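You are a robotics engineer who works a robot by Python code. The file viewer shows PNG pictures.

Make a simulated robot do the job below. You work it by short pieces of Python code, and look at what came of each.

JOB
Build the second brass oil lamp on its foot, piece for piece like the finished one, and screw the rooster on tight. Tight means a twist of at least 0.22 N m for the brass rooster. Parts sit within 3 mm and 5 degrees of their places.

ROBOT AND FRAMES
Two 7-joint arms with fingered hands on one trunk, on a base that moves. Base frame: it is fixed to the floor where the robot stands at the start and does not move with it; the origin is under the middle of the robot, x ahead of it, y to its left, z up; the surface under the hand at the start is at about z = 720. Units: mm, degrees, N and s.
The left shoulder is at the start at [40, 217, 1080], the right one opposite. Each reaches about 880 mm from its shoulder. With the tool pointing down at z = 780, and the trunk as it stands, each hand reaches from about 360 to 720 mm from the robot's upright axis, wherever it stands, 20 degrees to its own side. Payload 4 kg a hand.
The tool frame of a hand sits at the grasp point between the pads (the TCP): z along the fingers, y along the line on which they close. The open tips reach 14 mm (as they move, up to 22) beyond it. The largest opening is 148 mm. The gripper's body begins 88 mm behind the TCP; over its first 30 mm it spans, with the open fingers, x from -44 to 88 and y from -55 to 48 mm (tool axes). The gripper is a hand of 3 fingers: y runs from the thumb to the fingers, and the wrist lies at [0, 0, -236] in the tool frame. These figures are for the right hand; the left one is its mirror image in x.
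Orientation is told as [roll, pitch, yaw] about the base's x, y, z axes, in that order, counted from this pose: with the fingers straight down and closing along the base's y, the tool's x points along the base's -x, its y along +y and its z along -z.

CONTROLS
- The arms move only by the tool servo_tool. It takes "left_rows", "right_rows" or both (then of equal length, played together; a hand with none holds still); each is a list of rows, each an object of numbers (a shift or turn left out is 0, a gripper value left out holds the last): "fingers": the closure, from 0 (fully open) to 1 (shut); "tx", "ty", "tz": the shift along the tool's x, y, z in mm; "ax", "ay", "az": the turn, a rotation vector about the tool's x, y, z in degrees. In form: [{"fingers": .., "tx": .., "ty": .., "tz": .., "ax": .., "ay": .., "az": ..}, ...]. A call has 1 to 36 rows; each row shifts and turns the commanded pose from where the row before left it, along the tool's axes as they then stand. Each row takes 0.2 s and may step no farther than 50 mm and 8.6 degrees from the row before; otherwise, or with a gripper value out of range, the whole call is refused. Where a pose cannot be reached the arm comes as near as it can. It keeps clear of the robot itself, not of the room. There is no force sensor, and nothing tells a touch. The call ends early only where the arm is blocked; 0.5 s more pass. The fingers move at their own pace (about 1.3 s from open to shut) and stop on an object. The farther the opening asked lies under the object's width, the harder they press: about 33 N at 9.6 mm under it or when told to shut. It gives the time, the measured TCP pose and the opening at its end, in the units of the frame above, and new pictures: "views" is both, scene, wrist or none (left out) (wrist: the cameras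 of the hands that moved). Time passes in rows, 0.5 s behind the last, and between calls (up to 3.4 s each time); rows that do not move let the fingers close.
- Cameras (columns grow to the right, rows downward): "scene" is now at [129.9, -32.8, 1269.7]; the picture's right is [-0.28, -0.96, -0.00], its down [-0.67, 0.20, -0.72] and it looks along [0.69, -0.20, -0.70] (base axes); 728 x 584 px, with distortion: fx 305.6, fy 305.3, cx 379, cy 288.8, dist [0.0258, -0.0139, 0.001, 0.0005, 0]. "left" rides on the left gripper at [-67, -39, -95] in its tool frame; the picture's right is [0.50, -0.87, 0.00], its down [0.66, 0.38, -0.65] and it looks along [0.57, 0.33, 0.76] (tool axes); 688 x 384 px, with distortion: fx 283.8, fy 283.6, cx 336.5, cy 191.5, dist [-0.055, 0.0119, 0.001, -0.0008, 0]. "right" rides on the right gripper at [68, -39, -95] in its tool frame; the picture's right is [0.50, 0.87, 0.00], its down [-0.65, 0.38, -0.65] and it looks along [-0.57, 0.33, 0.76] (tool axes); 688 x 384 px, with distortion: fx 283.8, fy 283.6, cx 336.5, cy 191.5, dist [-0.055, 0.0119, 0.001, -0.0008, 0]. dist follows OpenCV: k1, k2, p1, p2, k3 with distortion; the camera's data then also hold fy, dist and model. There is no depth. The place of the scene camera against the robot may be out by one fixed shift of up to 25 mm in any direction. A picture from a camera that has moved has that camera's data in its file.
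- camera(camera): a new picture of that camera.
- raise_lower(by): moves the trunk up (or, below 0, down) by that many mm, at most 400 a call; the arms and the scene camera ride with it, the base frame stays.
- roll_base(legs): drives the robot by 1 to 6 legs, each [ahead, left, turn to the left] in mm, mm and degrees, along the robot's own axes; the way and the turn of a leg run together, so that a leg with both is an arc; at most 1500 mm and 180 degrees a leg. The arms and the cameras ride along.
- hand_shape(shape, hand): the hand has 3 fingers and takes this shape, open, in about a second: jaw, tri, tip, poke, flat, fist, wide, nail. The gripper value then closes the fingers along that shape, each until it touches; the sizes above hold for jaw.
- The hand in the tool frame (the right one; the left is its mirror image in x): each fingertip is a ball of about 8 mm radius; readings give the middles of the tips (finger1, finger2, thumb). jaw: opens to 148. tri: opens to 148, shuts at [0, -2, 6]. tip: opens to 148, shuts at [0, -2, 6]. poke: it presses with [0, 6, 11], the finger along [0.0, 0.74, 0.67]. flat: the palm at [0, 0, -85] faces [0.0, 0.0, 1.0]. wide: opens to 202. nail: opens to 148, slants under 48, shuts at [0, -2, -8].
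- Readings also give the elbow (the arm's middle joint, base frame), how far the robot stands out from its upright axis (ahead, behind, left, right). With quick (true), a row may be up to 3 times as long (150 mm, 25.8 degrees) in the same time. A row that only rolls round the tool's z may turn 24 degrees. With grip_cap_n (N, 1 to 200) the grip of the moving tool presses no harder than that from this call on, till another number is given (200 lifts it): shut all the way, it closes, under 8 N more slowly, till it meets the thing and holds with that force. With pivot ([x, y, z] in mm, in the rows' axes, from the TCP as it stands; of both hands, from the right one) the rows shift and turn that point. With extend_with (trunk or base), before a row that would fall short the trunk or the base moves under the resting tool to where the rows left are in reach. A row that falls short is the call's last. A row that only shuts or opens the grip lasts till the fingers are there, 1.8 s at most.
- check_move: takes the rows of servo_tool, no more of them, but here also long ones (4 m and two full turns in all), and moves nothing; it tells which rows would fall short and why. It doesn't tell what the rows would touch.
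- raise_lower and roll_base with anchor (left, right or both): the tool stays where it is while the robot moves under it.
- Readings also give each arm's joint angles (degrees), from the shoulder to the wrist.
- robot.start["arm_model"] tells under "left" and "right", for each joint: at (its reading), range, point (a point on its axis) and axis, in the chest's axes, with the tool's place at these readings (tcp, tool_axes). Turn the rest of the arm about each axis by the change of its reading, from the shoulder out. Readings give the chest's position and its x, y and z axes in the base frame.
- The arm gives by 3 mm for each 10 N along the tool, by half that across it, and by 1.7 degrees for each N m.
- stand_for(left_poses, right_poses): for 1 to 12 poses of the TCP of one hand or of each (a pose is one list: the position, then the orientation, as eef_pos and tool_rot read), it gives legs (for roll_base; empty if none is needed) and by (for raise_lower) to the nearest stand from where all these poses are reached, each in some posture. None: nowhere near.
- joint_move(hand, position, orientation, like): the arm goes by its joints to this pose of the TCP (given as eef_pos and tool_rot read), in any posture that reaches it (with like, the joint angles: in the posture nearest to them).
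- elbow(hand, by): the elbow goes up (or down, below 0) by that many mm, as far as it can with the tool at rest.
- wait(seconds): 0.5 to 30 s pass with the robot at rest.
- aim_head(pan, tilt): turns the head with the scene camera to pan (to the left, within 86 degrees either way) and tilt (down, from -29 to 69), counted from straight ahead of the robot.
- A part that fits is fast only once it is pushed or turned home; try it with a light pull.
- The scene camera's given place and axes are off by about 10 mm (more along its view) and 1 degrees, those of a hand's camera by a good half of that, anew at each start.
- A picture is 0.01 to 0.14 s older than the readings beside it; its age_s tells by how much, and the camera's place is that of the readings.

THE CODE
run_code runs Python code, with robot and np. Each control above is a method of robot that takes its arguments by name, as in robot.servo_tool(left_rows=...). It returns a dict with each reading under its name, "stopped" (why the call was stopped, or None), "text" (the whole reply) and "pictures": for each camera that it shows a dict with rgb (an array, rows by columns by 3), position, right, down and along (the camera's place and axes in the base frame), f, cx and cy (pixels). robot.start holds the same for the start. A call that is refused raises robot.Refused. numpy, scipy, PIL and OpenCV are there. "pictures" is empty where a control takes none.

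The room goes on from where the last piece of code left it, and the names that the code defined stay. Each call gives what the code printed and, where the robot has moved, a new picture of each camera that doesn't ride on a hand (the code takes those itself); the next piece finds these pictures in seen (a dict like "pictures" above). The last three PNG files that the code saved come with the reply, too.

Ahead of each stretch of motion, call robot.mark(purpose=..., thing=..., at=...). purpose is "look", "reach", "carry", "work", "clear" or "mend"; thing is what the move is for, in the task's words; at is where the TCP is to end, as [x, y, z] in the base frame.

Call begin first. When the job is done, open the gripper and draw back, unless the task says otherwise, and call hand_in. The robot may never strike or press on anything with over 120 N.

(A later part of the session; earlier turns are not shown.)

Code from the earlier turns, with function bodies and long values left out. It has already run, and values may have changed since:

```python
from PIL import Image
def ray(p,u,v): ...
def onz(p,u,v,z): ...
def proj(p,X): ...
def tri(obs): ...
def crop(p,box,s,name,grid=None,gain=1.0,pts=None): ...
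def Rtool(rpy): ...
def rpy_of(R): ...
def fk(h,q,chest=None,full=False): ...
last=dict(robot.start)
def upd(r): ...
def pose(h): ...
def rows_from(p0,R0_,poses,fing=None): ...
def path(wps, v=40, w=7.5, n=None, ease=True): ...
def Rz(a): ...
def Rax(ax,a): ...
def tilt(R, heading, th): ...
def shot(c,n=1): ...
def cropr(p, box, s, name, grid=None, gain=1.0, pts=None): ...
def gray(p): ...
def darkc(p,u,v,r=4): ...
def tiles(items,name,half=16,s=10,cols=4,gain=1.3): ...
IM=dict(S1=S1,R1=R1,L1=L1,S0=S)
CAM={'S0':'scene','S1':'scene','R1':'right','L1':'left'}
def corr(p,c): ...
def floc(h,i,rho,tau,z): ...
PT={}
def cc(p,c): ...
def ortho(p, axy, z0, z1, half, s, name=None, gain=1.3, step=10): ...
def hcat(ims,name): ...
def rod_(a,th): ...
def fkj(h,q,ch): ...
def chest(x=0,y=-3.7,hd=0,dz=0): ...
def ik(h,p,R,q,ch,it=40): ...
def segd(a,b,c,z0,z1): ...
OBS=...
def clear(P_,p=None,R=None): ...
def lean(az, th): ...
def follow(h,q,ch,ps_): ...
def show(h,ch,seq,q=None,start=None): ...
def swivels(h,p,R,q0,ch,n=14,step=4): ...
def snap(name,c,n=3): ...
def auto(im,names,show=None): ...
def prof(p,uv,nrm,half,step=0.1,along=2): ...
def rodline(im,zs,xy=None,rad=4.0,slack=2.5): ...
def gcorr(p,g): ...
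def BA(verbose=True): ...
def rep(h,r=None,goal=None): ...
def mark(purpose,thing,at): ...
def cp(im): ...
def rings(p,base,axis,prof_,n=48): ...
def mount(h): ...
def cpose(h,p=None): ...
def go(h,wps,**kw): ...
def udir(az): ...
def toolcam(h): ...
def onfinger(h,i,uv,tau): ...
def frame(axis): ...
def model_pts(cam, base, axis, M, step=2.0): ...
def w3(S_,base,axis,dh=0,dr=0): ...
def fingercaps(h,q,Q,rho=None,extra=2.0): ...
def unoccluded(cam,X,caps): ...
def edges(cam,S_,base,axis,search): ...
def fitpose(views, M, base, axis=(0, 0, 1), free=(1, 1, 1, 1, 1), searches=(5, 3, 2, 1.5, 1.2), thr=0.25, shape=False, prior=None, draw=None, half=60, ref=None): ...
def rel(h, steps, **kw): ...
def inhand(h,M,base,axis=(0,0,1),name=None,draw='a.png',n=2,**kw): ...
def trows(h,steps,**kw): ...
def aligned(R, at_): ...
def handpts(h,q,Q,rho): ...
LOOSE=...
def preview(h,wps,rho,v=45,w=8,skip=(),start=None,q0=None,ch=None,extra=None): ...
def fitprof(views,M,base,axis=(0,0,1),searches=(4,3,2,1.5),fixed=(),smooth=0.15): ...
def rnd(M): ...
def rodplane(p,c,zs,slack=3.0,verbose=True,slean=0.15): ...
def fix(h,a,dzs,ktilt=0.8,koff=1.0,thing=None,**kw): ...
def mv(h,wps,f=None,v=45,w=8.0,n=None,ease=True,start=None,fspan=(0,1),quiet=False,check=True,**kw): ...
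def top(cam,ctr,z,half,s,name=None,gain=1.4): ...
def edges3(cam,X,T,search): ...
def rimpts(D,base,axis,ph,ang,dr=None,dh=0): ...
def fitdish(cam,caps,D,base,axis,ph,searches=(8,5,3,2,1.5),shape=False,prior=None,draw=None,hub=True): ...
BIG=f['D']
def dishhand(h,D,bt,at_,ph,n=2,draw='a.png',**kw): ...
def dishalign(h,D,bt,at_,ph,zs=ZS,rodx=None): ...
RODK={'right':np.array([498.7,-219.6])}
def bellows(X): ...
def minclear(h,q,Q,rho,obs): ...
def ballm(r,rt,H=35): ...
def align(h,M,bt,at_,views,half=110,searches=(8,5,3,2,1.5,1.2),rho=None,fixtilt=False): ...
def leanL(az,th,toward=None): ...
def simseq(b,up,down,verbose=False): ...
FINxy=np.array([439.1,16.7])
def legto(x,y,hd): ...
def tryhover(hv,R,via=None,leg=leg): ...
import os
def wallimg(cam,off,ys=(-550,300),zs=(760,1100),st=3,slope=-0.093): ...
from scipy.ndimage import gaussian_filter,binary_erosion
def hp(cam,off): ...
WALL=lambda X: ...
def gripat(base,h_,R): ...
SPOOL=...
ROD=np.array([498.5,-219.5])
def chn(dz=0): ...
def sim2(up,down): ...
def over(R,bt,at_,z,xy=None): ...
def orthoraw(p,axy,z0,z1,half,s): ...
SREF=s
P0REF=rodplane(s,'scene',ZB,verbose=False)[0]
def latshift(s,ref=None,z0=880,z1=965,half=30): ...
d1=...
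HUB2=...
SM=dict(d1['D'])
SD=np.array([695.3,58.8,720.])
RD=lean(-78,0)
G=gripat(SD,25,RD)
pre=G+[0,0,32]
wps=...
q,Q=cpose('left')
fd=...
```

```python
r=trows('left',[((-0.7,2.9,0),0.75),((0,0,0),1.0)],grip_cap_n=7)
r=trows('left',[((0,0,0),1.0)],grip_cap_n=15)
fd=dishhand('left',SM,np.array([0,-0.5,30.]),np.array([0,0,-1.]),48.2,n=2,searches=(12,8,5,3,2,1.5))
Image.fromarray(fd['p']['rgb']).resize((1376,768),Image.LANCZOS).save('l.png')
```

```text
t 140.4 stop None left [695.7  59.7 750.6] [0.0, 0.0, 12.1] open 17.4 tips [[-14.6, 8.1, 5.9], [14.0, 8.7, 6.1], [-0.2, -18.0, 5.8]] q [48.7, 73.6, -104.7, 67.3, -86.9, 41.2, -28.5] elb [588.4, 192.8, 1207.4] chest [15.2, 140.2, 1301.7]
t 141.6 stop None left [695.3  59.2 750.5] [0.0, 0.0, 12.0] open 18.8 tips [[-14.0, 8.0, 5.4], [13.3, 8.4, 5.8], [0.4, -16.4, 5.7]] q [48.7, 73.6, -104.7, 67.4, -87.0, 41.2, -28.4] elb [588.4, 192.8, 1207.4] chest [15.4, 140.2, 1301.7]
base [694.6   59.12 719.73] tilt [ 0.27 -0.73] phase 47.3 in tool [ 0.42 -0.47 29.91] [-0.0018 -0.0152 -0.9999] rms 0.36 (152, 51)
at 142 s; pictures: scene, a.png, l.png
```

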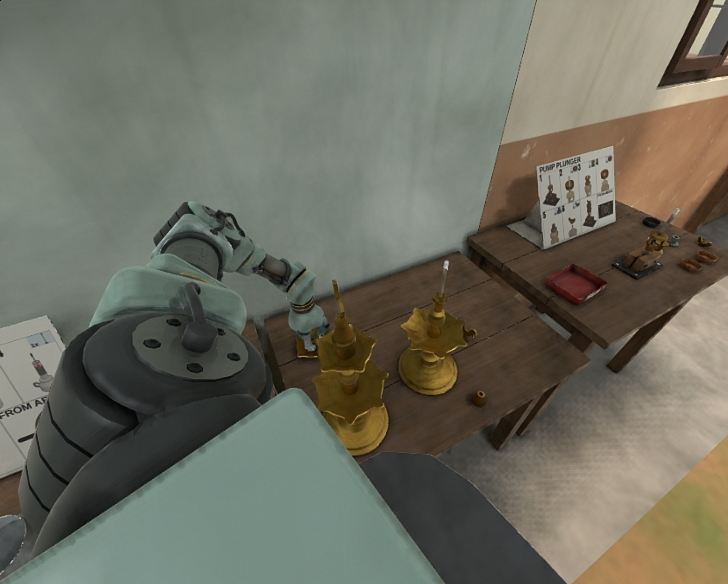

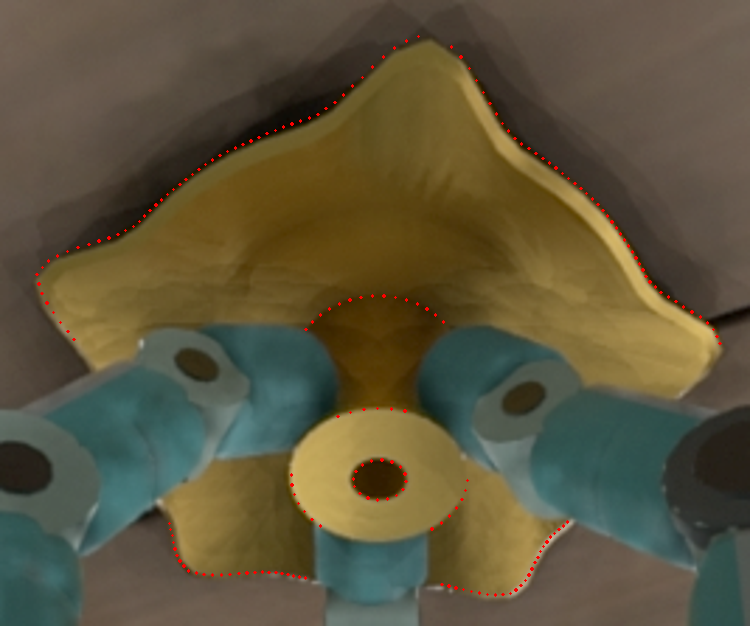

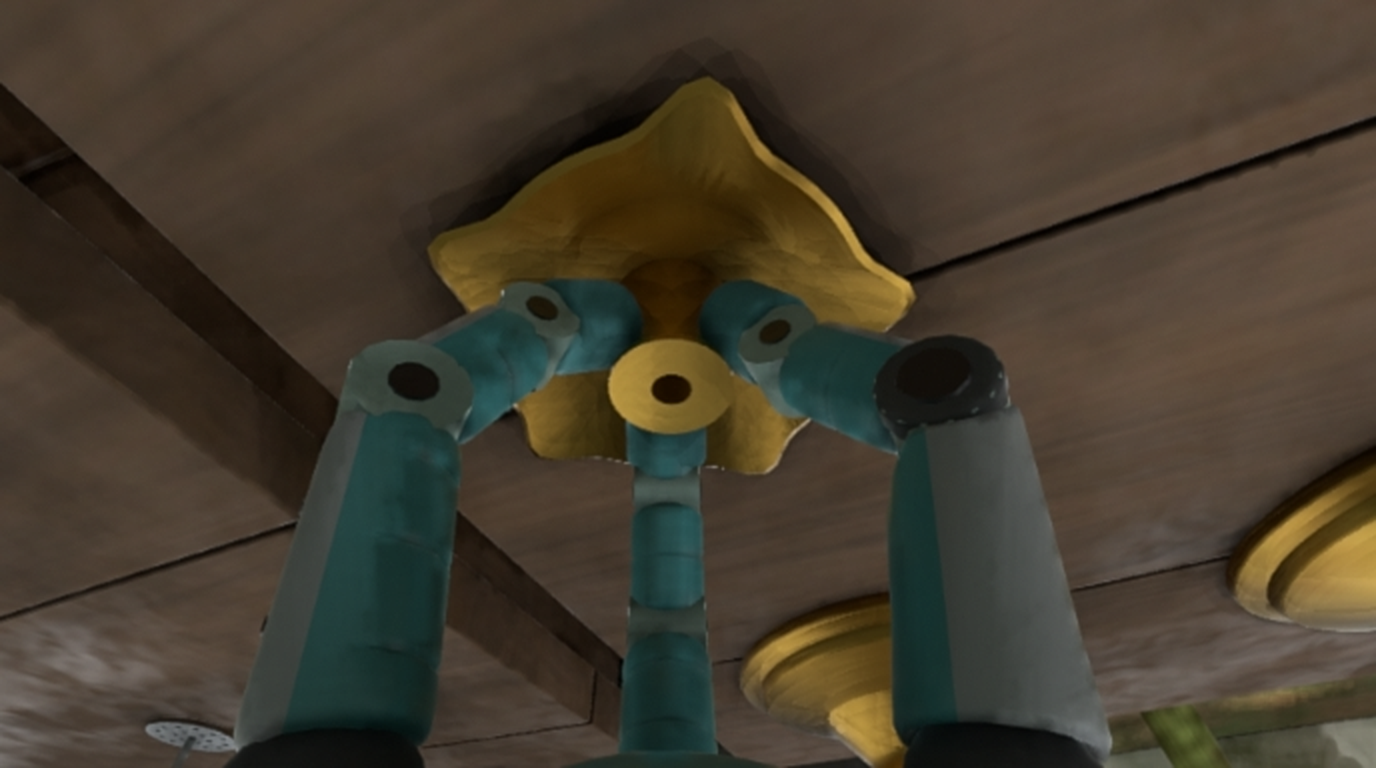

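```python
q,Q=cpose('left');mark('carry','small dish of the lamp',q+[0,0,25])
r=rel('left',[((0,0,5),None),((0,0,9),None),((0,0,11),None)])
fd=dishhand('left',SM,fd['bt'],fd['at'],fd['ph'],n=2,searches=(10,8,5,3,2,1.5))
q,Q=cpose('left')
Rt=Rz(-72+(48.2-fd['ph']))@Q;W=over(Rt,fd['bt'],fd['at'],1117);print(W[0])
wps=[(np.array([692,35,880.]),lean(-90,0)),(np.array([660,-60,1060.]),lean(-115,0)),(np.array([590,-160,1150.]),lean(-138,0)),W]
ex=[((52*np.cos(t),52*np.sin(t),19),10) for t in np.linspace(0,2*np.pi,16,endpoint=False)]+[((25*np.cos(t),25*np.sin(t),22),8) for t in np.linspace(0,2*np.pi,12,endpoint=False)]+[((0,0,22),8)]
LOOSE.pop('small',None)
j=preview('left',wps,16,v=40,extra=ex)
```

```text
t 142.8 stop None left [697.1  59.6 778.8] [-0.1, 0.0, 12.0] open 18.1 tips [[-14.0, 8.0, 5.4], [13.3, 8.4, 5.8], [-0.6, -17.7, 4.1]] q [52.5, 77.5, -104.8, 72.9, -92.1, 44.6, -25.9] elb [586.8, 209.0, 1228.6] chest [15.5, 140.2, 1301.7]
  cam-pose [697.   59.8 777.7] moved [ 2.1  0.1 28. ]
base [696.51  59.57 747.4 ] tilt [-0.37 -1.15] phase 47.3 in tool [ 0.57 -0.04 30.26] [ 0.0095 -0.0203 -0.9997] rms 0.47 (152, 51)
[ 499.49741475 -219.89763672 1147.24289184]
0 [697.  56. 797.] hand {} low 766 arm {} q [  56   80 -105   76  -96   48  -27] e0
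1 [695.  48. 835.] hand {} low 804 arm {} q [  61   83 -104   81 -101   55  -30] e0
2 [693.  38. 872.] hand {} low 842 arm {} q [  66   86 -102   86 -106   63  -35] e0
3 [689.  25. 909.] hand {} low 878 arm {} q [  71   88 -100   89 -111   72  -40] e0
4 [685.  10. 944.] hand {} low 914 arm {} q [  75   88  -97   92 -114   81  -46] e0
5 [680.  -8. 979.] hand {} low 948 arm {} q [  78   88  -94   93 -118   89  -52] e0
6 [ 673.  -27. 1012.] hand {} low 981 arm {} q [  82   86  -91   94 -121   98  -58] e0
7 [ 665.  -48. 1044.] hand {} low 1013 arm {} q [  86   84  -89   94 -124  105  -64] e0
8 [ 655.  -71. 1074.] hand {} low 1043 arm {} q [  90   81  -88   94 -127  112  -70] e0
9 [ 642.  -94. 1102.] hand {} low 1071 arm {} q [  94   77  -87   93 -129  119  -76] e0
10 [ 625. -118. 1127.] hand {} low 1097 arm {} q [  97   73  -87   92 -131  123  -81] e0
11 [ 604. -145. 1146.] hand {} low 1116 arm {} q [ 100   69  -88   92 -131  126  -84] e0
12 [ 577. -172. 1150.] hand {'rod': 36} low 1119 arm {} q [ 100   65  -87   92 -130  126  -85] e0
13 [ 545. -194. 1150.] hand {'rod': 19} low 1119 arm {} q [  99   61  -86   93 -129  125  -84] e0
14 [ 512. -214. 1148.] hand {'rod': 17} low 1117 arm {} q [  97   57  -85   94 -128  125  -82] e0
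15 [ 499. -220. 1147.] hand {'rod': 15} low 1116 arm {} q [  97   56  -85   95 -127  124  -81] e0
at 143 s; pictures: scene, a.png
```

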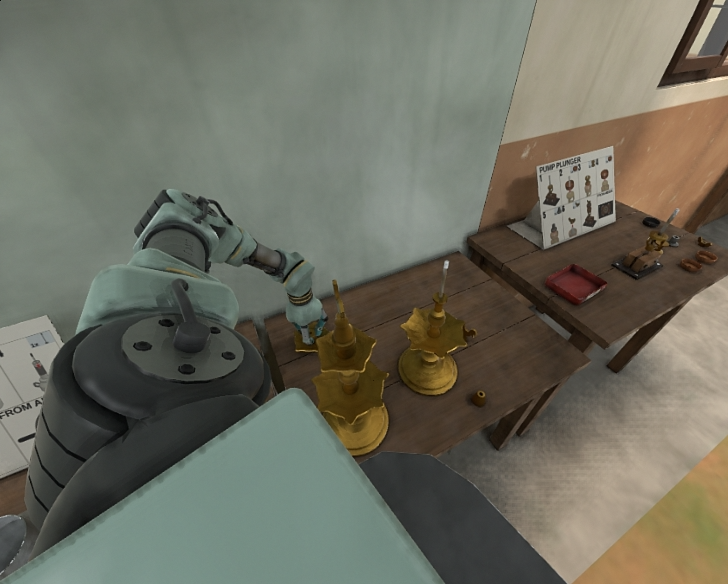

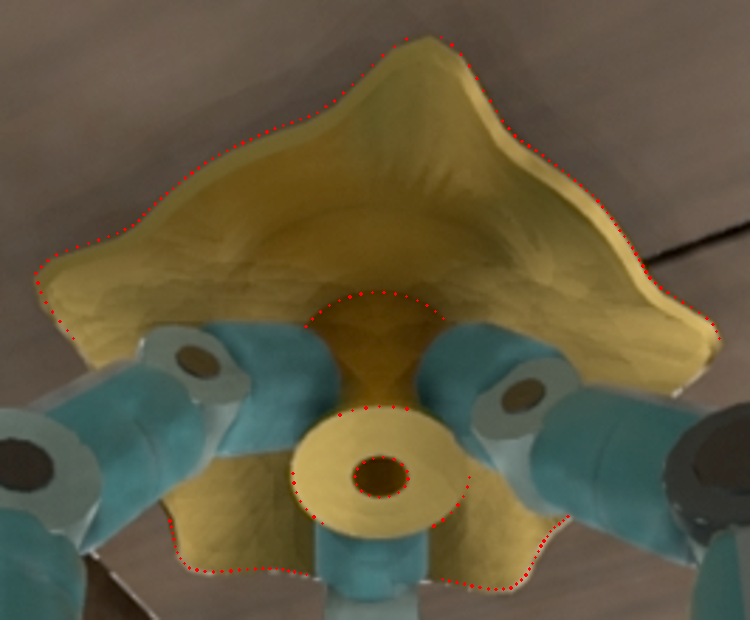

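```python
p=IM['L_sd'];c=cc(p,'left');q_,Q_=cpose('left',p);caps=fingercaps('left',q_,Q_,33)
g=fitpose([(c,caps)],HUB2,[695.4,59.5,719],free=(1,1,1,0,0),searches=(4,3,2,1.5));print(g['base'].round(2),g['rms'])
d=fitdish(c,caps,SM,g['base'],[0,0,1],48.3,shape=True,searches=(4,3,2,1.5));print(round(d['ph'],1),np.round(d['D']['r'],1),round(d['D']['h'],1),d['rms'],d['n']);SM2=d['D']
fd=dishhand('left',SM2,fd['bt'],fd['at'],fd['ph'],n=3,searches=(6,5,3,2,1.5))
q,Q=cpose('left');Rt=Rz(-72+(48.2-fd['ph']))@Q;W=over(Rt,fd['bt'],fd['at'],1117,np.array([500.5,-219.]));wps[-1]=W
mark('carry','small dish of the lamp',W[0])
r=go('left',wps,v=40)
p=shot('left',3);s=shot('scene',6)
Image.fromarray(p['rgb']).resize((1376,768),Image.LANCZOS).save('l.png')
uv=proj(cc(s,'scene'),PT['tip'])[0];crop(s,(int(uv[0])-50,int(uv[1])-70,int(uv[0])+50,int(uv[1])+70),7,'b.png',None,1.4)
```

```text
[695.4   59.55 718.39] 0.16868034969178186
48.5 [59.9 58.9 57.8 54.4 51.6 50.  49.4 49.4 49.5] 13.9 0.2067771848765154 (183, 103)
base [696.42  59.61 747.06] tilt [-0.63 -1.12] phase 47.3 in tool [6.400e-01 2.000e-02 3.059e+01] [ 0.0139 -0.0188 -0.9997] rms 0.38 (154, 51)
t 147.2 stop None left [ 500.  -218.3 1146.1] [-1.0, 0.8, -58.9] open 18.3 tips [[-14.0, 8.0, 5.4], [14.1, 9.2, 6.3], [-0.6, -17.7, 4.1]] q [97.3, 56.5, -85.5, 95.6, -126.9, 123.9, -80.5] elb [575.3, 49.8, 1329.2] chest [15.8, 138.5, 1299.9]
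  cam-pose [ 500.8 -217.9 1145.3] err [-0.7  1.7 -2.3] [ 0.02 -0.04 -0.05]
at 147 s; pictures: scene, a.png, l.png, b.png
```

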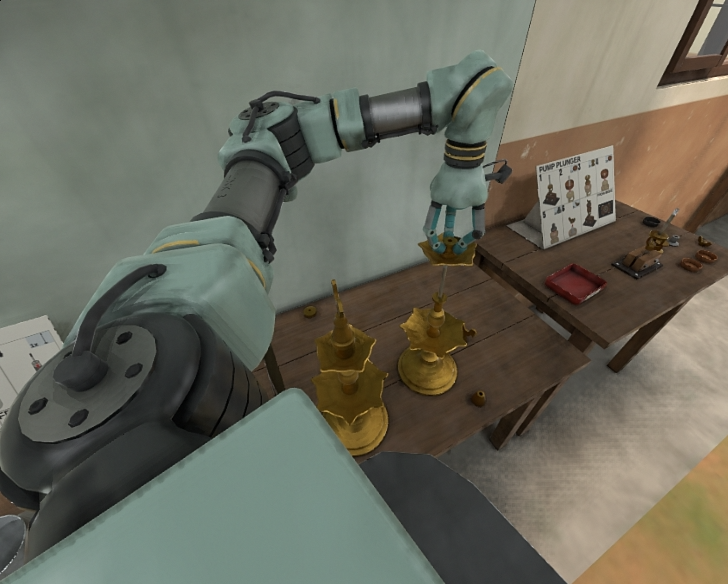

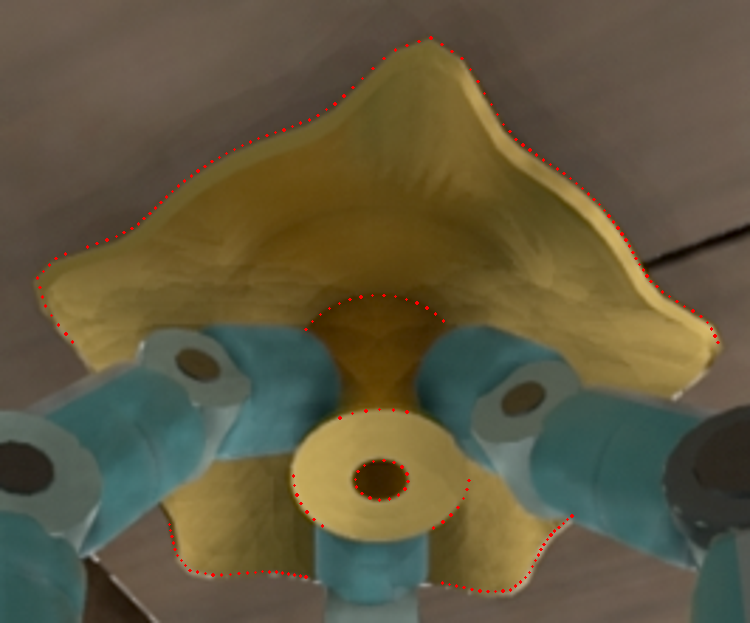

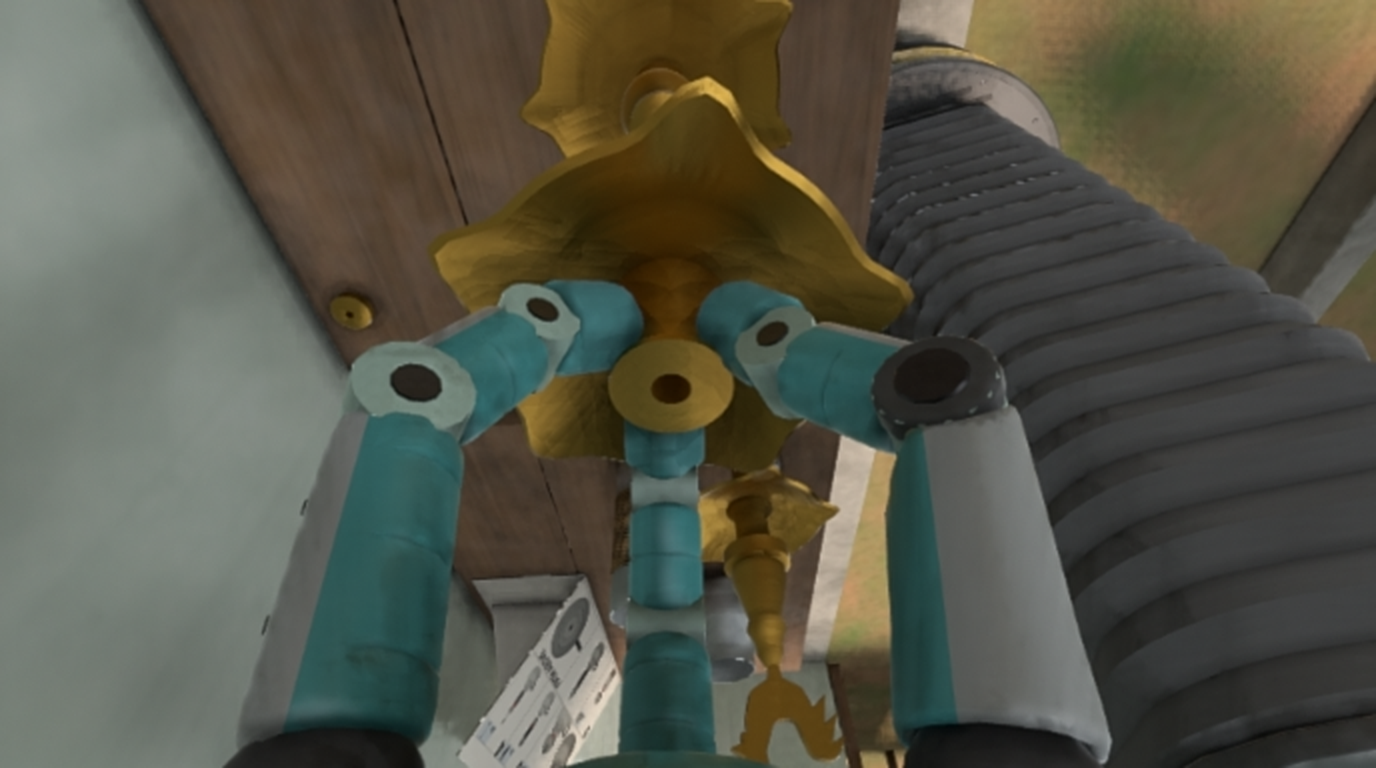

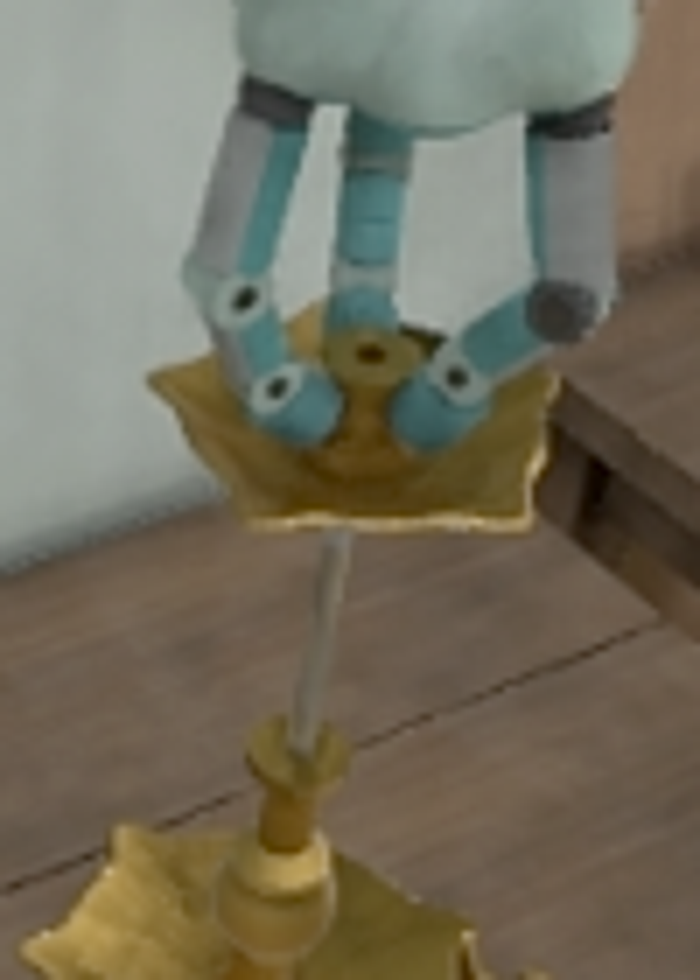

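```python
def sdalign(fd,ph,rodx=np.array([499.0,-218.8])):
    f=dishhand('left',SM2,fd['bt'],fd['at'],ph,n=3,draw='_v.png',searches=(10,8,5,3,2,1.5));im1=Image.open('_v.png').copy();q,Q=f['pose'];c=cc(f['p'],'left')
    s=shot('scene',8);cam=cc(s,'scene');ls=latshift(s,z0=850,z1=935,half=60)
    d=ROD-cam['position'][:2];d/=np.linalg.norm(d);n=np.array([-d[1],d[0],0]);P0=P0REF+n*ls[0]
    g=fitdish(cam,fingercaps('left',q,Q),SM2,f['base']+[-1.5,0.5,1],f['axis'],f['ph'],searches=(8,6,4,3,2,1.5),prior=np.array([3,3,3,1.5,1.5]),draw='_v.png');im2=Image.open('_v.png').copy()
    lat=(g['base']-P0)@n;q2,Q2=pose('left');b2=q2+Q2@f['bt']
    sp=fitpose([(cam,[])],SPOOL,np.r_[P0[:2],951.5],free=(1,1,1,0,0),prior=np.array([2,2,2,1,1]),searches=(4,3,2,1.5))
    print('  scene base',g['base'].round(2),'tilt',np.degrees(g['axis'][:2]).round(2),'ph %.1f'%g['ph'],'lat %.2f'%lat,'shift',np.round(ls,2),'spool lat %.2f'%((sp['base']-P0)@n),sp['base'].round(1),'| by reading',b2.round(2))
    caps=[(x,3) for x in rimpts(SM2,f['base'],f['axis'],f['ph'],np.arange(0,360,3))]+[(f['base']+f['axis']*14,47)]
    bg=fitdish(c,caps,BIG,[499,-219,875],[0,0,1],60,searches=(10,8,5,3,2,1.5),prior=np.array([5,5,1,0.5,0.5]),hub=False,draw='_v.png');hcat([im1,im2,Image.open('_v.png')],'a.png');os.remove('_v.png')
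    print('  big dish by hand camera',bg['base'].round(2),np.degrees(bg['axis'][:2]).round(2),round(bg['ph'],1),bg['n'],'-> off',(f['base']-bg['base'])[:2].round(2))
    m=np.array([n[1],-n[0]]);kin=(f['base'][:2]+b2[:2])/2-rodx
    f['off']=n[:2]*lat+m*(kin@m);f['tilt']=np.degrees(f['axis'][:2]);f['s']=s;print('  kin',kin.round(2),'n',n.round(2),'offset',f['off'].round(2));return f
fa=sdalign(fd,48.2)
```

```text
base [ 499.7  -216.94 1114.19] tilt [ 0.27 -0.39] phase 48.4 in tool [ 0.98  0.12 31.09] [ 0.0055 -0.0175 -0.9998] rms 0.31 (142, 49)
  scene base [ 510.14 -226.24 1107.63] tilt [2.29 0.35] ph 47.6 lat 0.19 shift [-0.2   0.2   0.95] spool lat -0.51 [ 498.7 -218.3  950.6] | by reading [ 498.91 -217.31 1115.03]
  big dish by hand camera [ 501.16 -216.71  876.29] [-0.35 -0.02] 59.6 (75, 0) -> off [-1.46 -0.23]
  kin [0.3  1.67] n [0.61 0.79 0.  ] offset [-0.51  0.63]
at 147 s; pictures: none, as the robot has not moved
```

```python
Image.open('a.png').save('c.png')
```

```text
at 147 s; pictures: none, as the robot has not moved
```

```python
print(os.getcwd(),os.listdir('.'))
im=Image.open('a.png');print(im.size);im.resize((1500,int(im.size[1]*1500/im.size[0]))).save('d.png')
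```

```text
/workdir/runs/start0 ['now.json', '.link', 'left0.png', '.new', 'a.png', '.mark', 'c.png', 's.png', 'R3.png', '.shown', 'right0.png', 'l.png', 'scene0.png', 'R4.png', 'printed.txt', 'pics', 'b.png']
(2250, 625)
at 147 s; pictures: d.png
```

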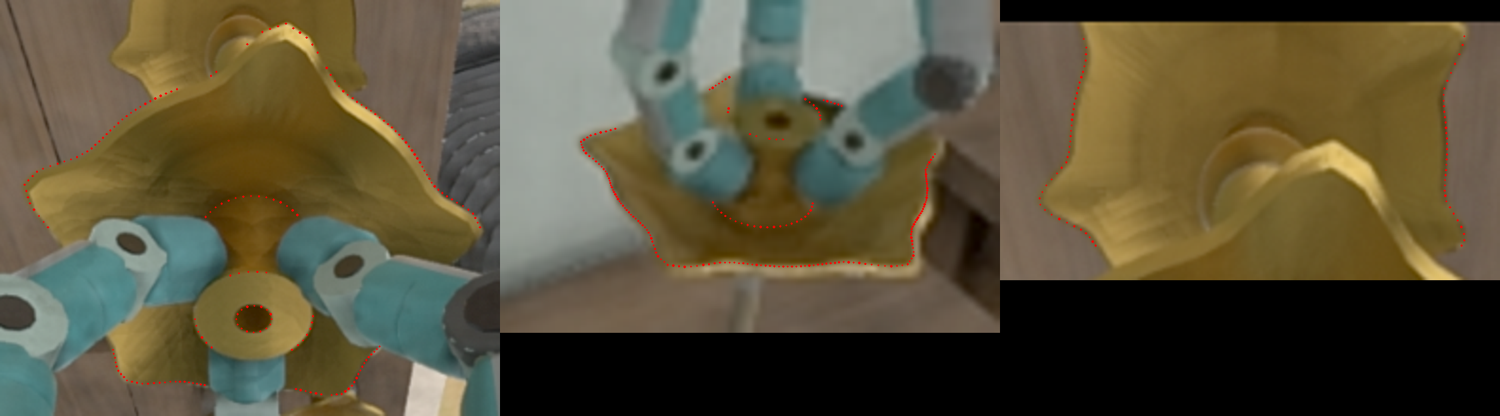

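```python
def darkspot(cam,X,rad=3.2):
    uv=proj(cam,X)[0];g=cam['rgb'].astype(float)[...,:2].mean(2);gs=gaussian_filter(g,0.7)
    x0,y0=int(round(uv[0])),int(round(uv[1]));w=gs[y0-3:y0+4,x0-3:x0+4];j,i=np.unravel_index(w.argmin(),w.shape);uv=np.array([x0-3+i,y0-3+j],float)
    for _ in range(5):
        Y,Xg=np.mgrid[int(uv[1])-7:int(uv[1])+8,int(uv[0])-7:int(uv[0])+8];r_=np.hypot(Xg-uv[0],(Y-uv[1])*1.4);v=g[Y,Xg];bg=np.median(v[(r_>rad+0.5)&(r_<rad+2)])
        wt=np.clip(bg-v-4,0,None)*np.clip(rad+0.8-r_,0,1);uv=np.array([(wt*Xg).sum(),(wt*Y).sum()])/wt.sum()
    return uv
def scenelat(s,base,axis,H):
    cam=cc(s,'scene');ls=latshift(s,z0=850,z1=935,half=60);d=ROD-cam['position'][:2];d/=np.linalg.norm(d);n=np.array([-d[1],d[0],0]);P0=P0REF+n*ls[0]
    T=base+axis*H;uv=darkspot(cam,T+[-1.5,0.5,1]);X=onz(cam,*uv,T[2]);B=X-axis*H
    print('  hole',uv.round(2),'base by scene',B.round(2),'lat %.2f'%((B-P0)@n),'along %.2f'%((B-P0)[:2]@d),'shift',np.round(ls,2));return (B-P0)@n,n
lat,n=scenelat(fa['s'],fa['base'],fa['axis'],35.5)
# the same measure on the spool while it was on the rod, from the reference picture before correction
_=scenelat(SREF,np.array([495.18,-220.33,1114.56]),np.r_[np.radians([-1.26,2.38]),1],52)
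```

```text
hole [449.54 240.12] base by scene [ 500.11 -219.03 1114.19] lat -0.25 along 0.57 shift [-0.2   0.2   0.95]
  hole [451.91 235.94] base by scene [ 494.29 -218.92 1114.56] lat -3.93 along -4.09 shift [0. 0. 1.]
at 147 s; pictures: none, as the robot has not moved
```

```python
fa['off']=np.array([-0.3,0.2])
r=fix('left',fa,[-3,-3],ktilt=0.5,thing='small dish of the lamp')
fa=sdalign(fa,48.3);lat,n=scenelat(fa['s'],fa['base'],fa['axis'],35.5)
```

```text
t 147.9 stop None left [ 499.6 -218.5 1140.3] [-1.0, 0.8, -58.9] open 18.3 tips [[-14.0, 8.0, 5.4], [14.1, 9.2, 6.3], [-0.6, -17.7, 4.1]] q [96.6, 56.4, -85.4, 95.5, -127.0, 123.2, -80.2] elb [575.4, 51.2, 1325.6] chest [15.8, 138.5, 1299.9]
base [ 497.28 -217.69 1109.05] tilt [ 0.32 -0.37] phase 48.4 in tool [ 0.91  0.15 31.09] [ 0.0072 -0.0182 -0.9998] rms 0.34 (143, 49)
  scene base [ 511.3  -228.1  1101.71] tilt [2.03 0.73] ph 47.3 lat -0.56 shift [-0.2  -0.2   0.96] spool lat -0.50 [ 498.9 -218.4  950.3] | by reading [ 498.57 -217.55 1109.23]
  big dish by hand camera [ 498.09 -216.67  876.11] [-0.22  0.05] 59.6 (75, 0) -> off [-0.81 -1.02]
  kin [-1.08  1.18] n [0.61 0.79 0.  ] offset [-1.59  0.52]
  hole [449.53 242.25] base by scene [ 500.35 -219.91 1109.05] lat -0.81 along 1.30 shift [-0.2  -0.2   0.96]
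at 148 s; pictures: scene
```

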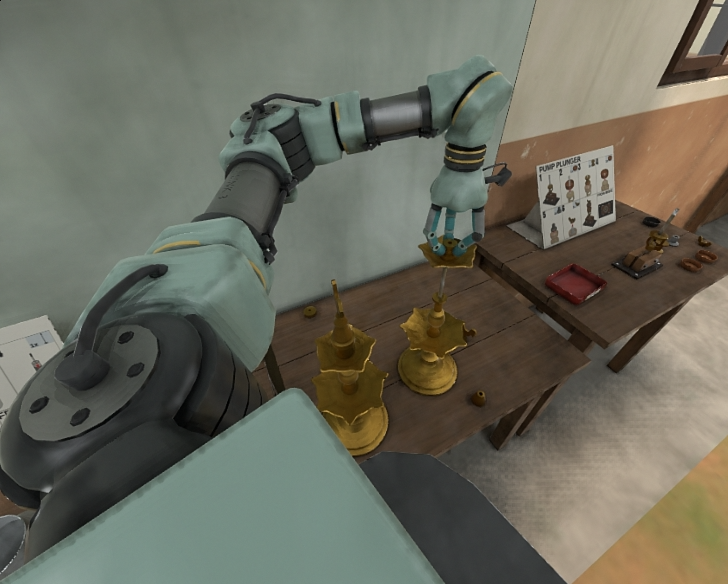

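```python
fa['off']=np.array([-0.5,-0.2])
r=fix('left',fa,[-2,-3,-3,-4,-4],ktilt=0.0,thing='small dish of the lamp')
fb=dishhand('left',SM2,fa['bt'],fa['at'],48.3,n=3,searches=(10,8,5,3,2,1.5))
```

```text
t 149.4 stop None left [ 500.4 -219.1 1124.4] [-1.0, 0.8, -58.9] open 18.2 tips [[-13.8, 8.5, 6.1], [11.6, 9.1, 4.8], [0.2, -15.8, 5.3]] q [94.3, 56.8, -85.0, 96.2, -127.0, 121.0, -78.8] elb [577.5, 50.1, 1316.8] chest [15.8, 138.6, 1299.9]
base [ 500.14 -217.34 1091.72] tilt [ 1.21 -0.84] phase 48.6 in tool [ 1.11  0.05 31.04] [-0.0111 -0.0078 -0.9999] rms 0.34 (138, 43)
at 149 s; pictures: scene, a.png
```

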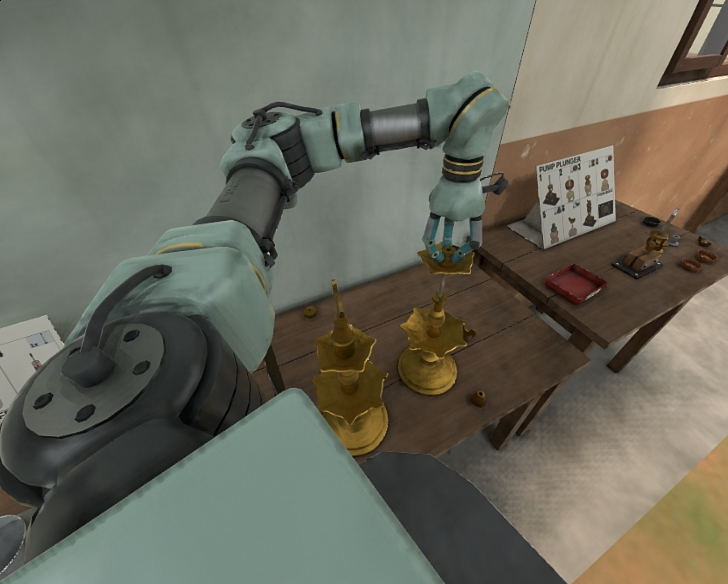

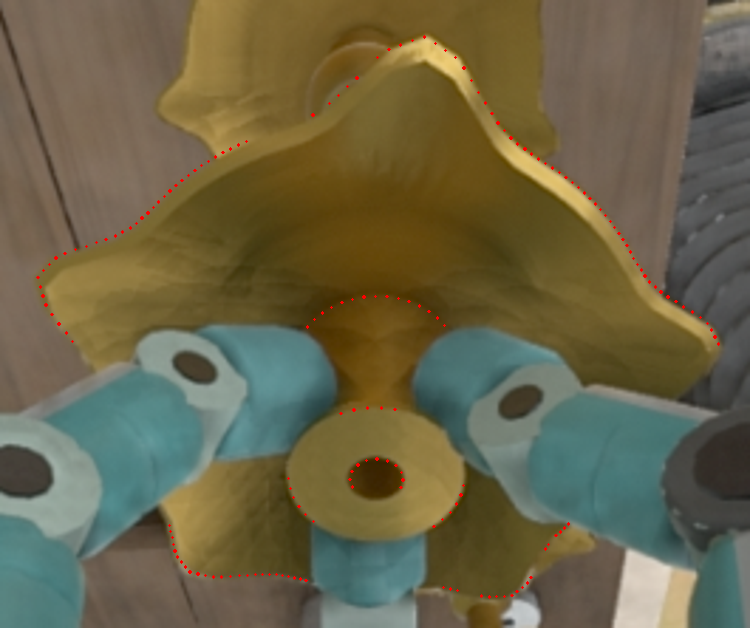

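```python
q,Q=cpose('left');D=1003.6-(fb['base'][2]+0.5);print(D)
k=np.array([7,14,20,20,14,8,4,2.]);k/=k.sum()
mark('carry','small dish of the lamp',q+[0,0,D])
r=rel('left',[(np.array([-0.8 if i==0 else 0,0.3 if i==0 else 0,D*x]),None) for i,x in enumerate(k)])
fb=dishhand('left',SM2,fb['bt'],fb['at'],48.3,n=3,searches=(10,8,5,3,2,1.5))
s=shot('scene',4);print(latshift(s,z0=850,z1=935,half=60));crop(s,(390,190,500,400),5,'b.png',None,1.4)
```

```text
-88.61630373052878
t 151.6 stop None left [ 500.7 -220.  1035.6] [-1.1, 0.7, -59.0] open 18.1 tips [[-13.1, 8.0, 5.7], [12.6, 7.9, 5.0], [-0.4, -17.4, 5.0]] q [82.5, 57.0, -84.1, 96.7, -128.0, 109.0, -72.8] elb [575.4, 50.5, 1272.6] chest [15.0, 140.6, 1301.5]
  cam-pose [ 501.4 -219.4 1032.1] moved [  0.1  -1.1 -90.7]
base [ 500.36 -218.44 1000.91] tilt [ 0.12 -0.29] phase 49.1 in tool [ 0.99  0.19 31.17] [ 0.0074 -0.0192 -0.9998] rms 0.35 (118, 44)
(np.float64(-0.6), np.float64(-0.4), np.float32(0.9689316))
at 152 s; pictures: scene, a.png, b.png
```

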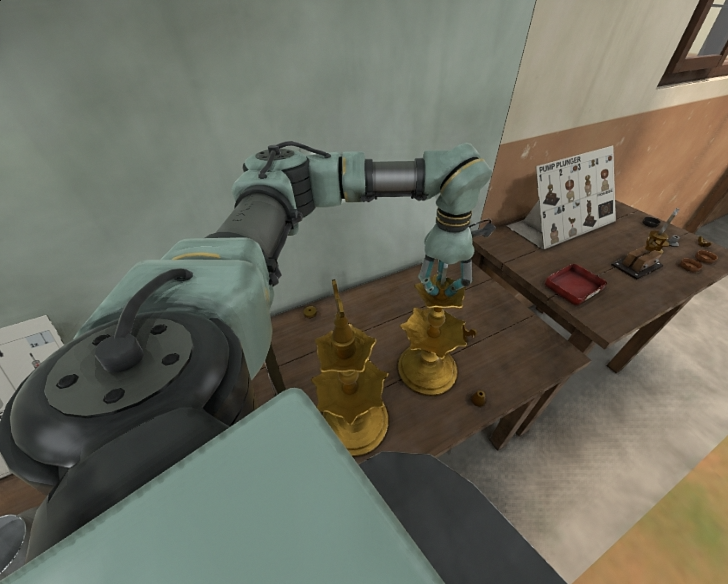

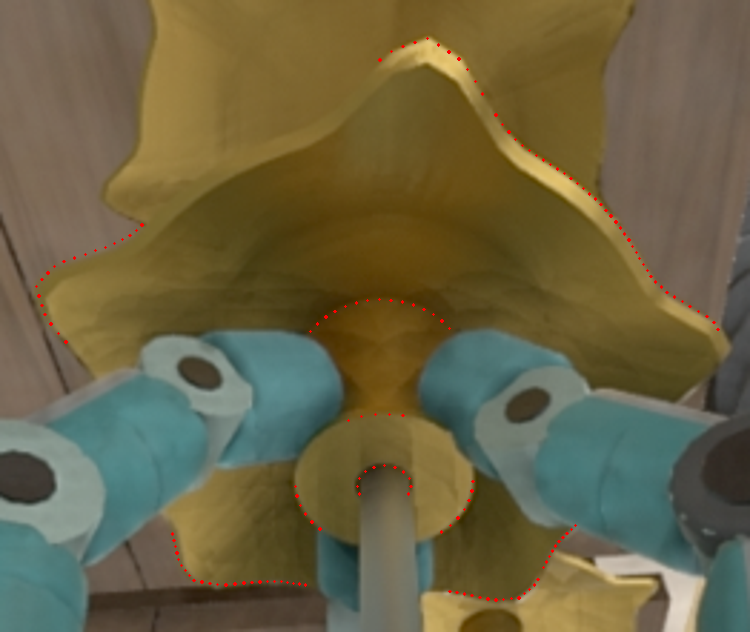

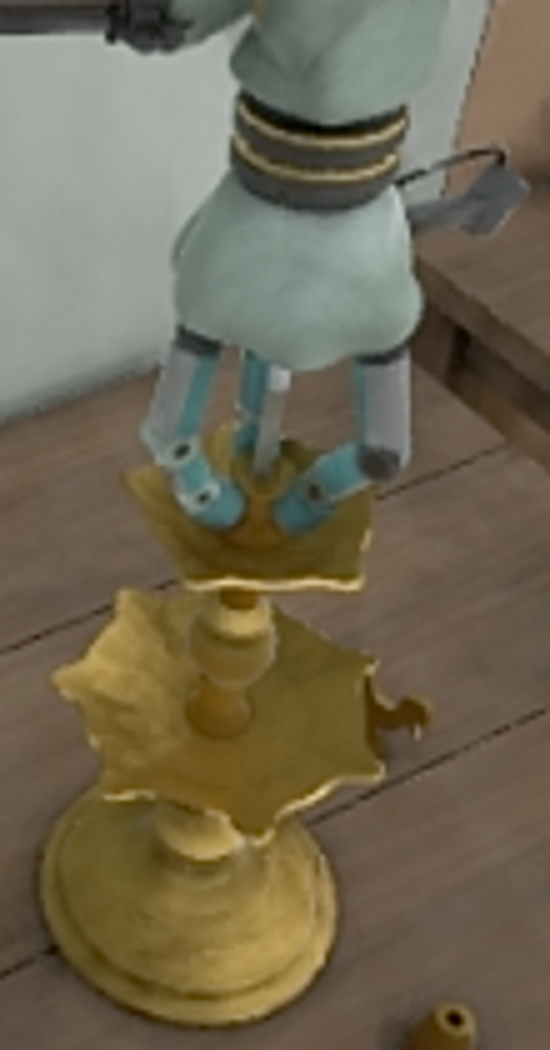

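```python
mark('clear','small dish of the lamp',cpose('left')[0])
r=trows('left',[((0,0,0),x) for x in(0.86,0.80,0.72,0.64)])
fb=dishhand('left',SM2,fb['bt'],fb['at'],48.3,n=3,searches=(10,8,5,3,2,1.5))
s=shot('scene',6);IM['S_w']=s;CAM['S_w']='scene';cs=cc(s,'scene');jq=np.array(last['left_joint angles']);p_,R_,P_,J=fkj('left',jq,chn());q,Q=pose('left');P_=P_+(q-p_)
print(P_.round(),J[3:].T.round()/200)
def sph(cam,C,r):
    e1,e2,_=frame(C-cam['position']);t=np.linspace(0,2*np.pi,50);return proj(cam,C+r*np.outer(np.cos(t),e1)+r*np.outer(np.sin(t),e2))
pts=np.vstack([proj(cs,P_[3:]),sph(cs,P_[5],50),sph(cs,P_[6],40),sph(cs,q+Q@[0,0,-100],48)])
crop(cs,(380,120,520,320),5.5,'b.png',None,1.3,pts)
```

```text
t 153.7 stop None left [ 500.3 -220.2 1035.5] [-1.0, 0.8, -59.0] open 53.2 tips [[-29.8, 16.3, 6.4], [29.4, 17.2, 6.5], [0.2, -33.6, 6.0]] q [82.5, 57.0, -84.1, 96.8, -128.0, 108.9, -72.8] elb [575.4, 50.5, 1272.6] chest [14.8, 140.3, 1301.5]
base [ 499.95 -218.21  999.83] tilt [-0.36 -0.53] phase 48.8 in tool [ 1.35  0.54 32.11] [ 0.0078 -0.029  -0.9995] rms 0.30 (128, 102)
[[ 166.  148. 1299.]
 [ 233.  170. 1299.]
 [ 339.  143. 1291.]
 [ 578.   50. 1273.]
 [ 574.  -44. 1271.]
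 [ 505. -220. 1271.]
 [ 504. -220. 1216.]] [[-0.95  -0.315  0.   ]
 [ 0.04  -0.125  0.99 ]
 [-0.965  0.25   0.07 ]
 [-0.07   0.025 -0.995]
 [ 0.36   0.93  -0.   ]
 [ 0.85   0.205  0.48 ]
 [ 0.02   0.     1.   ]]
at 154 s; pictures: scene, a.png, b.png
```

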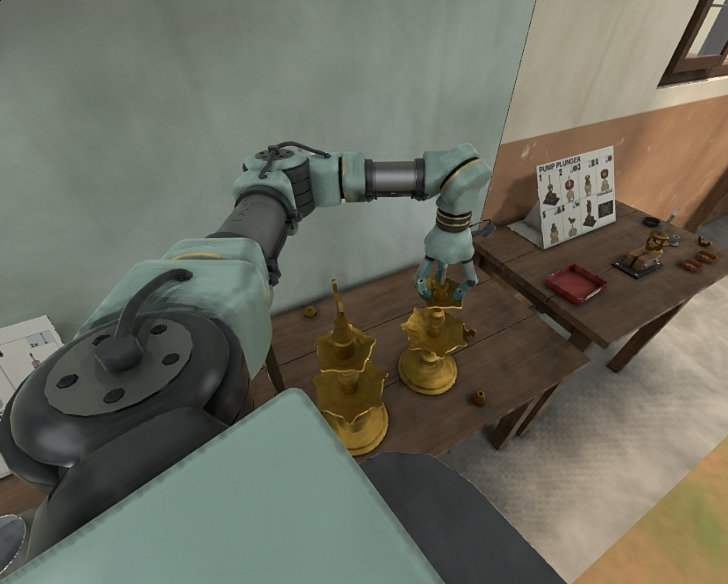

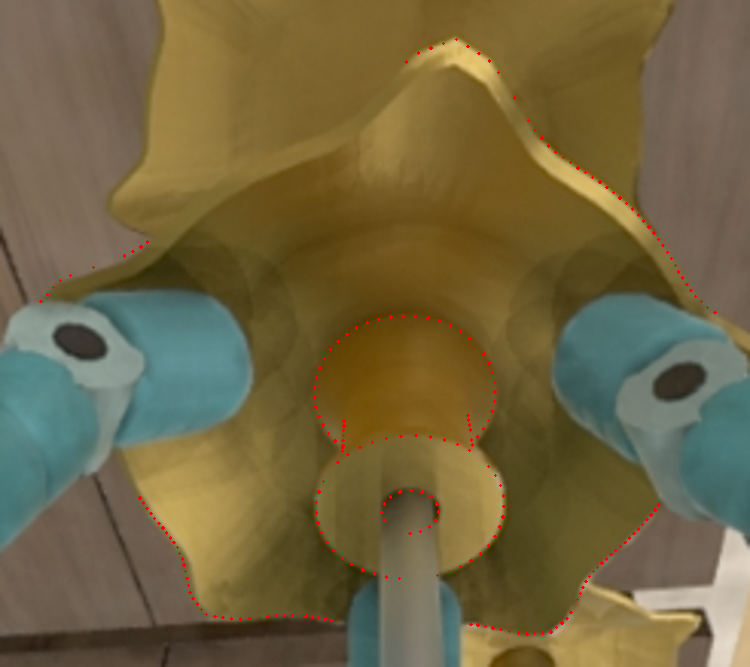

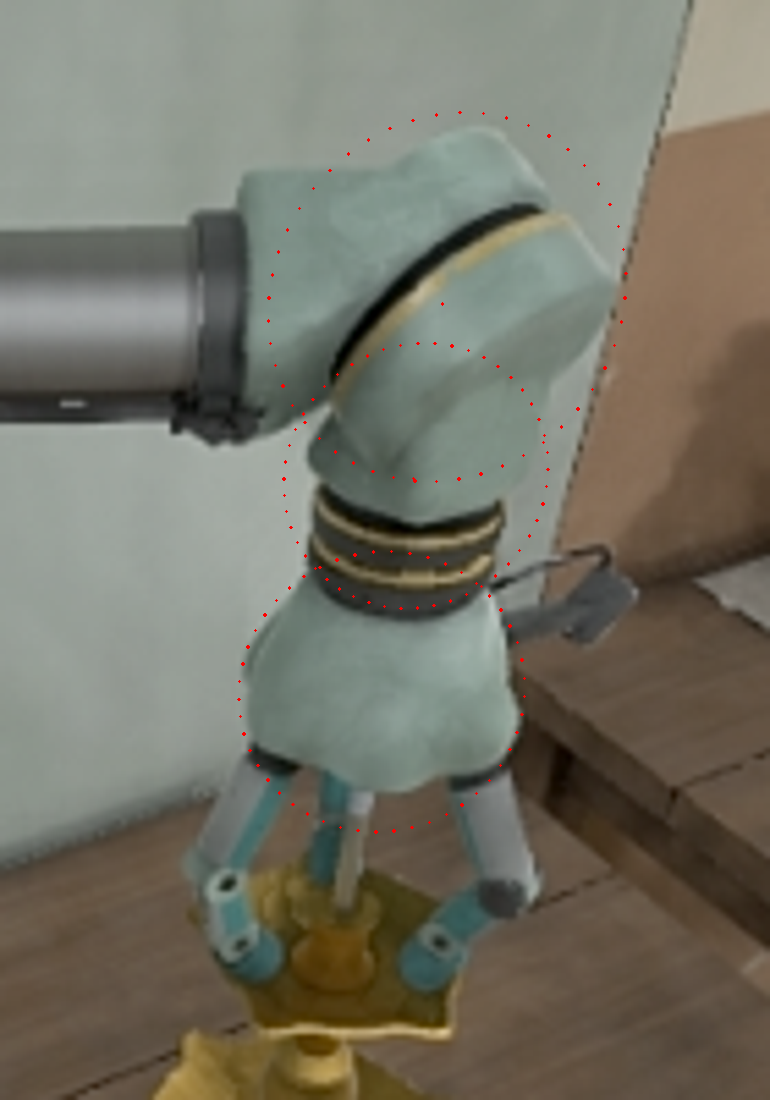

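```python
RING=dict(prof=[(1.5,20.8),(12,20.8),(14,4.3)],circ=[(14,4.3),(12,20.8),(1.5,20.8)],limb=[(1.5,12)])
ims=[]
for nm in('L_h1','L_h2','Lside'):
    p=IM[nm];c=cc(p,'left')
    g=fitpose([(c,[])],RING,[829.5,38,720],free=(1,1,0,0,0),searches=(6,4,3,2,1.5),half=70);b0=g['base']
    g=fitpose([(c,[])],RING,g['base'],free=(1,1,0,0,0),searches=(2,1.5),shape=True,half=70,draw='e.png');ims.append(Image.open('e.png').resize((500,500)));print(nm,b0.round(1),g['base'].round(2),round(g['rms'],2),np.round(g['M']['circ'],2).tolist())
hcat(ims,'d.png');os.remove('e.png')
ortho(cc(IM['Lside'],'left'),[831,36],705,750,35,14,'b.png',1.6,5)
ortho(cc(IM['Lside'],'left'),FINxy,1025,1075,35,14,'c.png',1.6,5)
```

```text
L_h1 [831.   37.2 720. ] [831.6   36.66 720.  ] 0.11 [[14.0, 4.11], [10.94, 21.08], [1.15, 21.04]]
L_h2 [829.   38.5 720. ] [829.56  38.02 720.  ] 0.1 [[14.0, 4.26], [10.94, 21.0], [1.25, 20.94]]
Lside [829.3  38.2 720. ] [831.36  36.94 720.  ] 0.19 [[14.0, 3.5], [10.83, 21.15], [-0.09, 19.93]]
at 154 s; pictures: d.png, b.png, c.png
```

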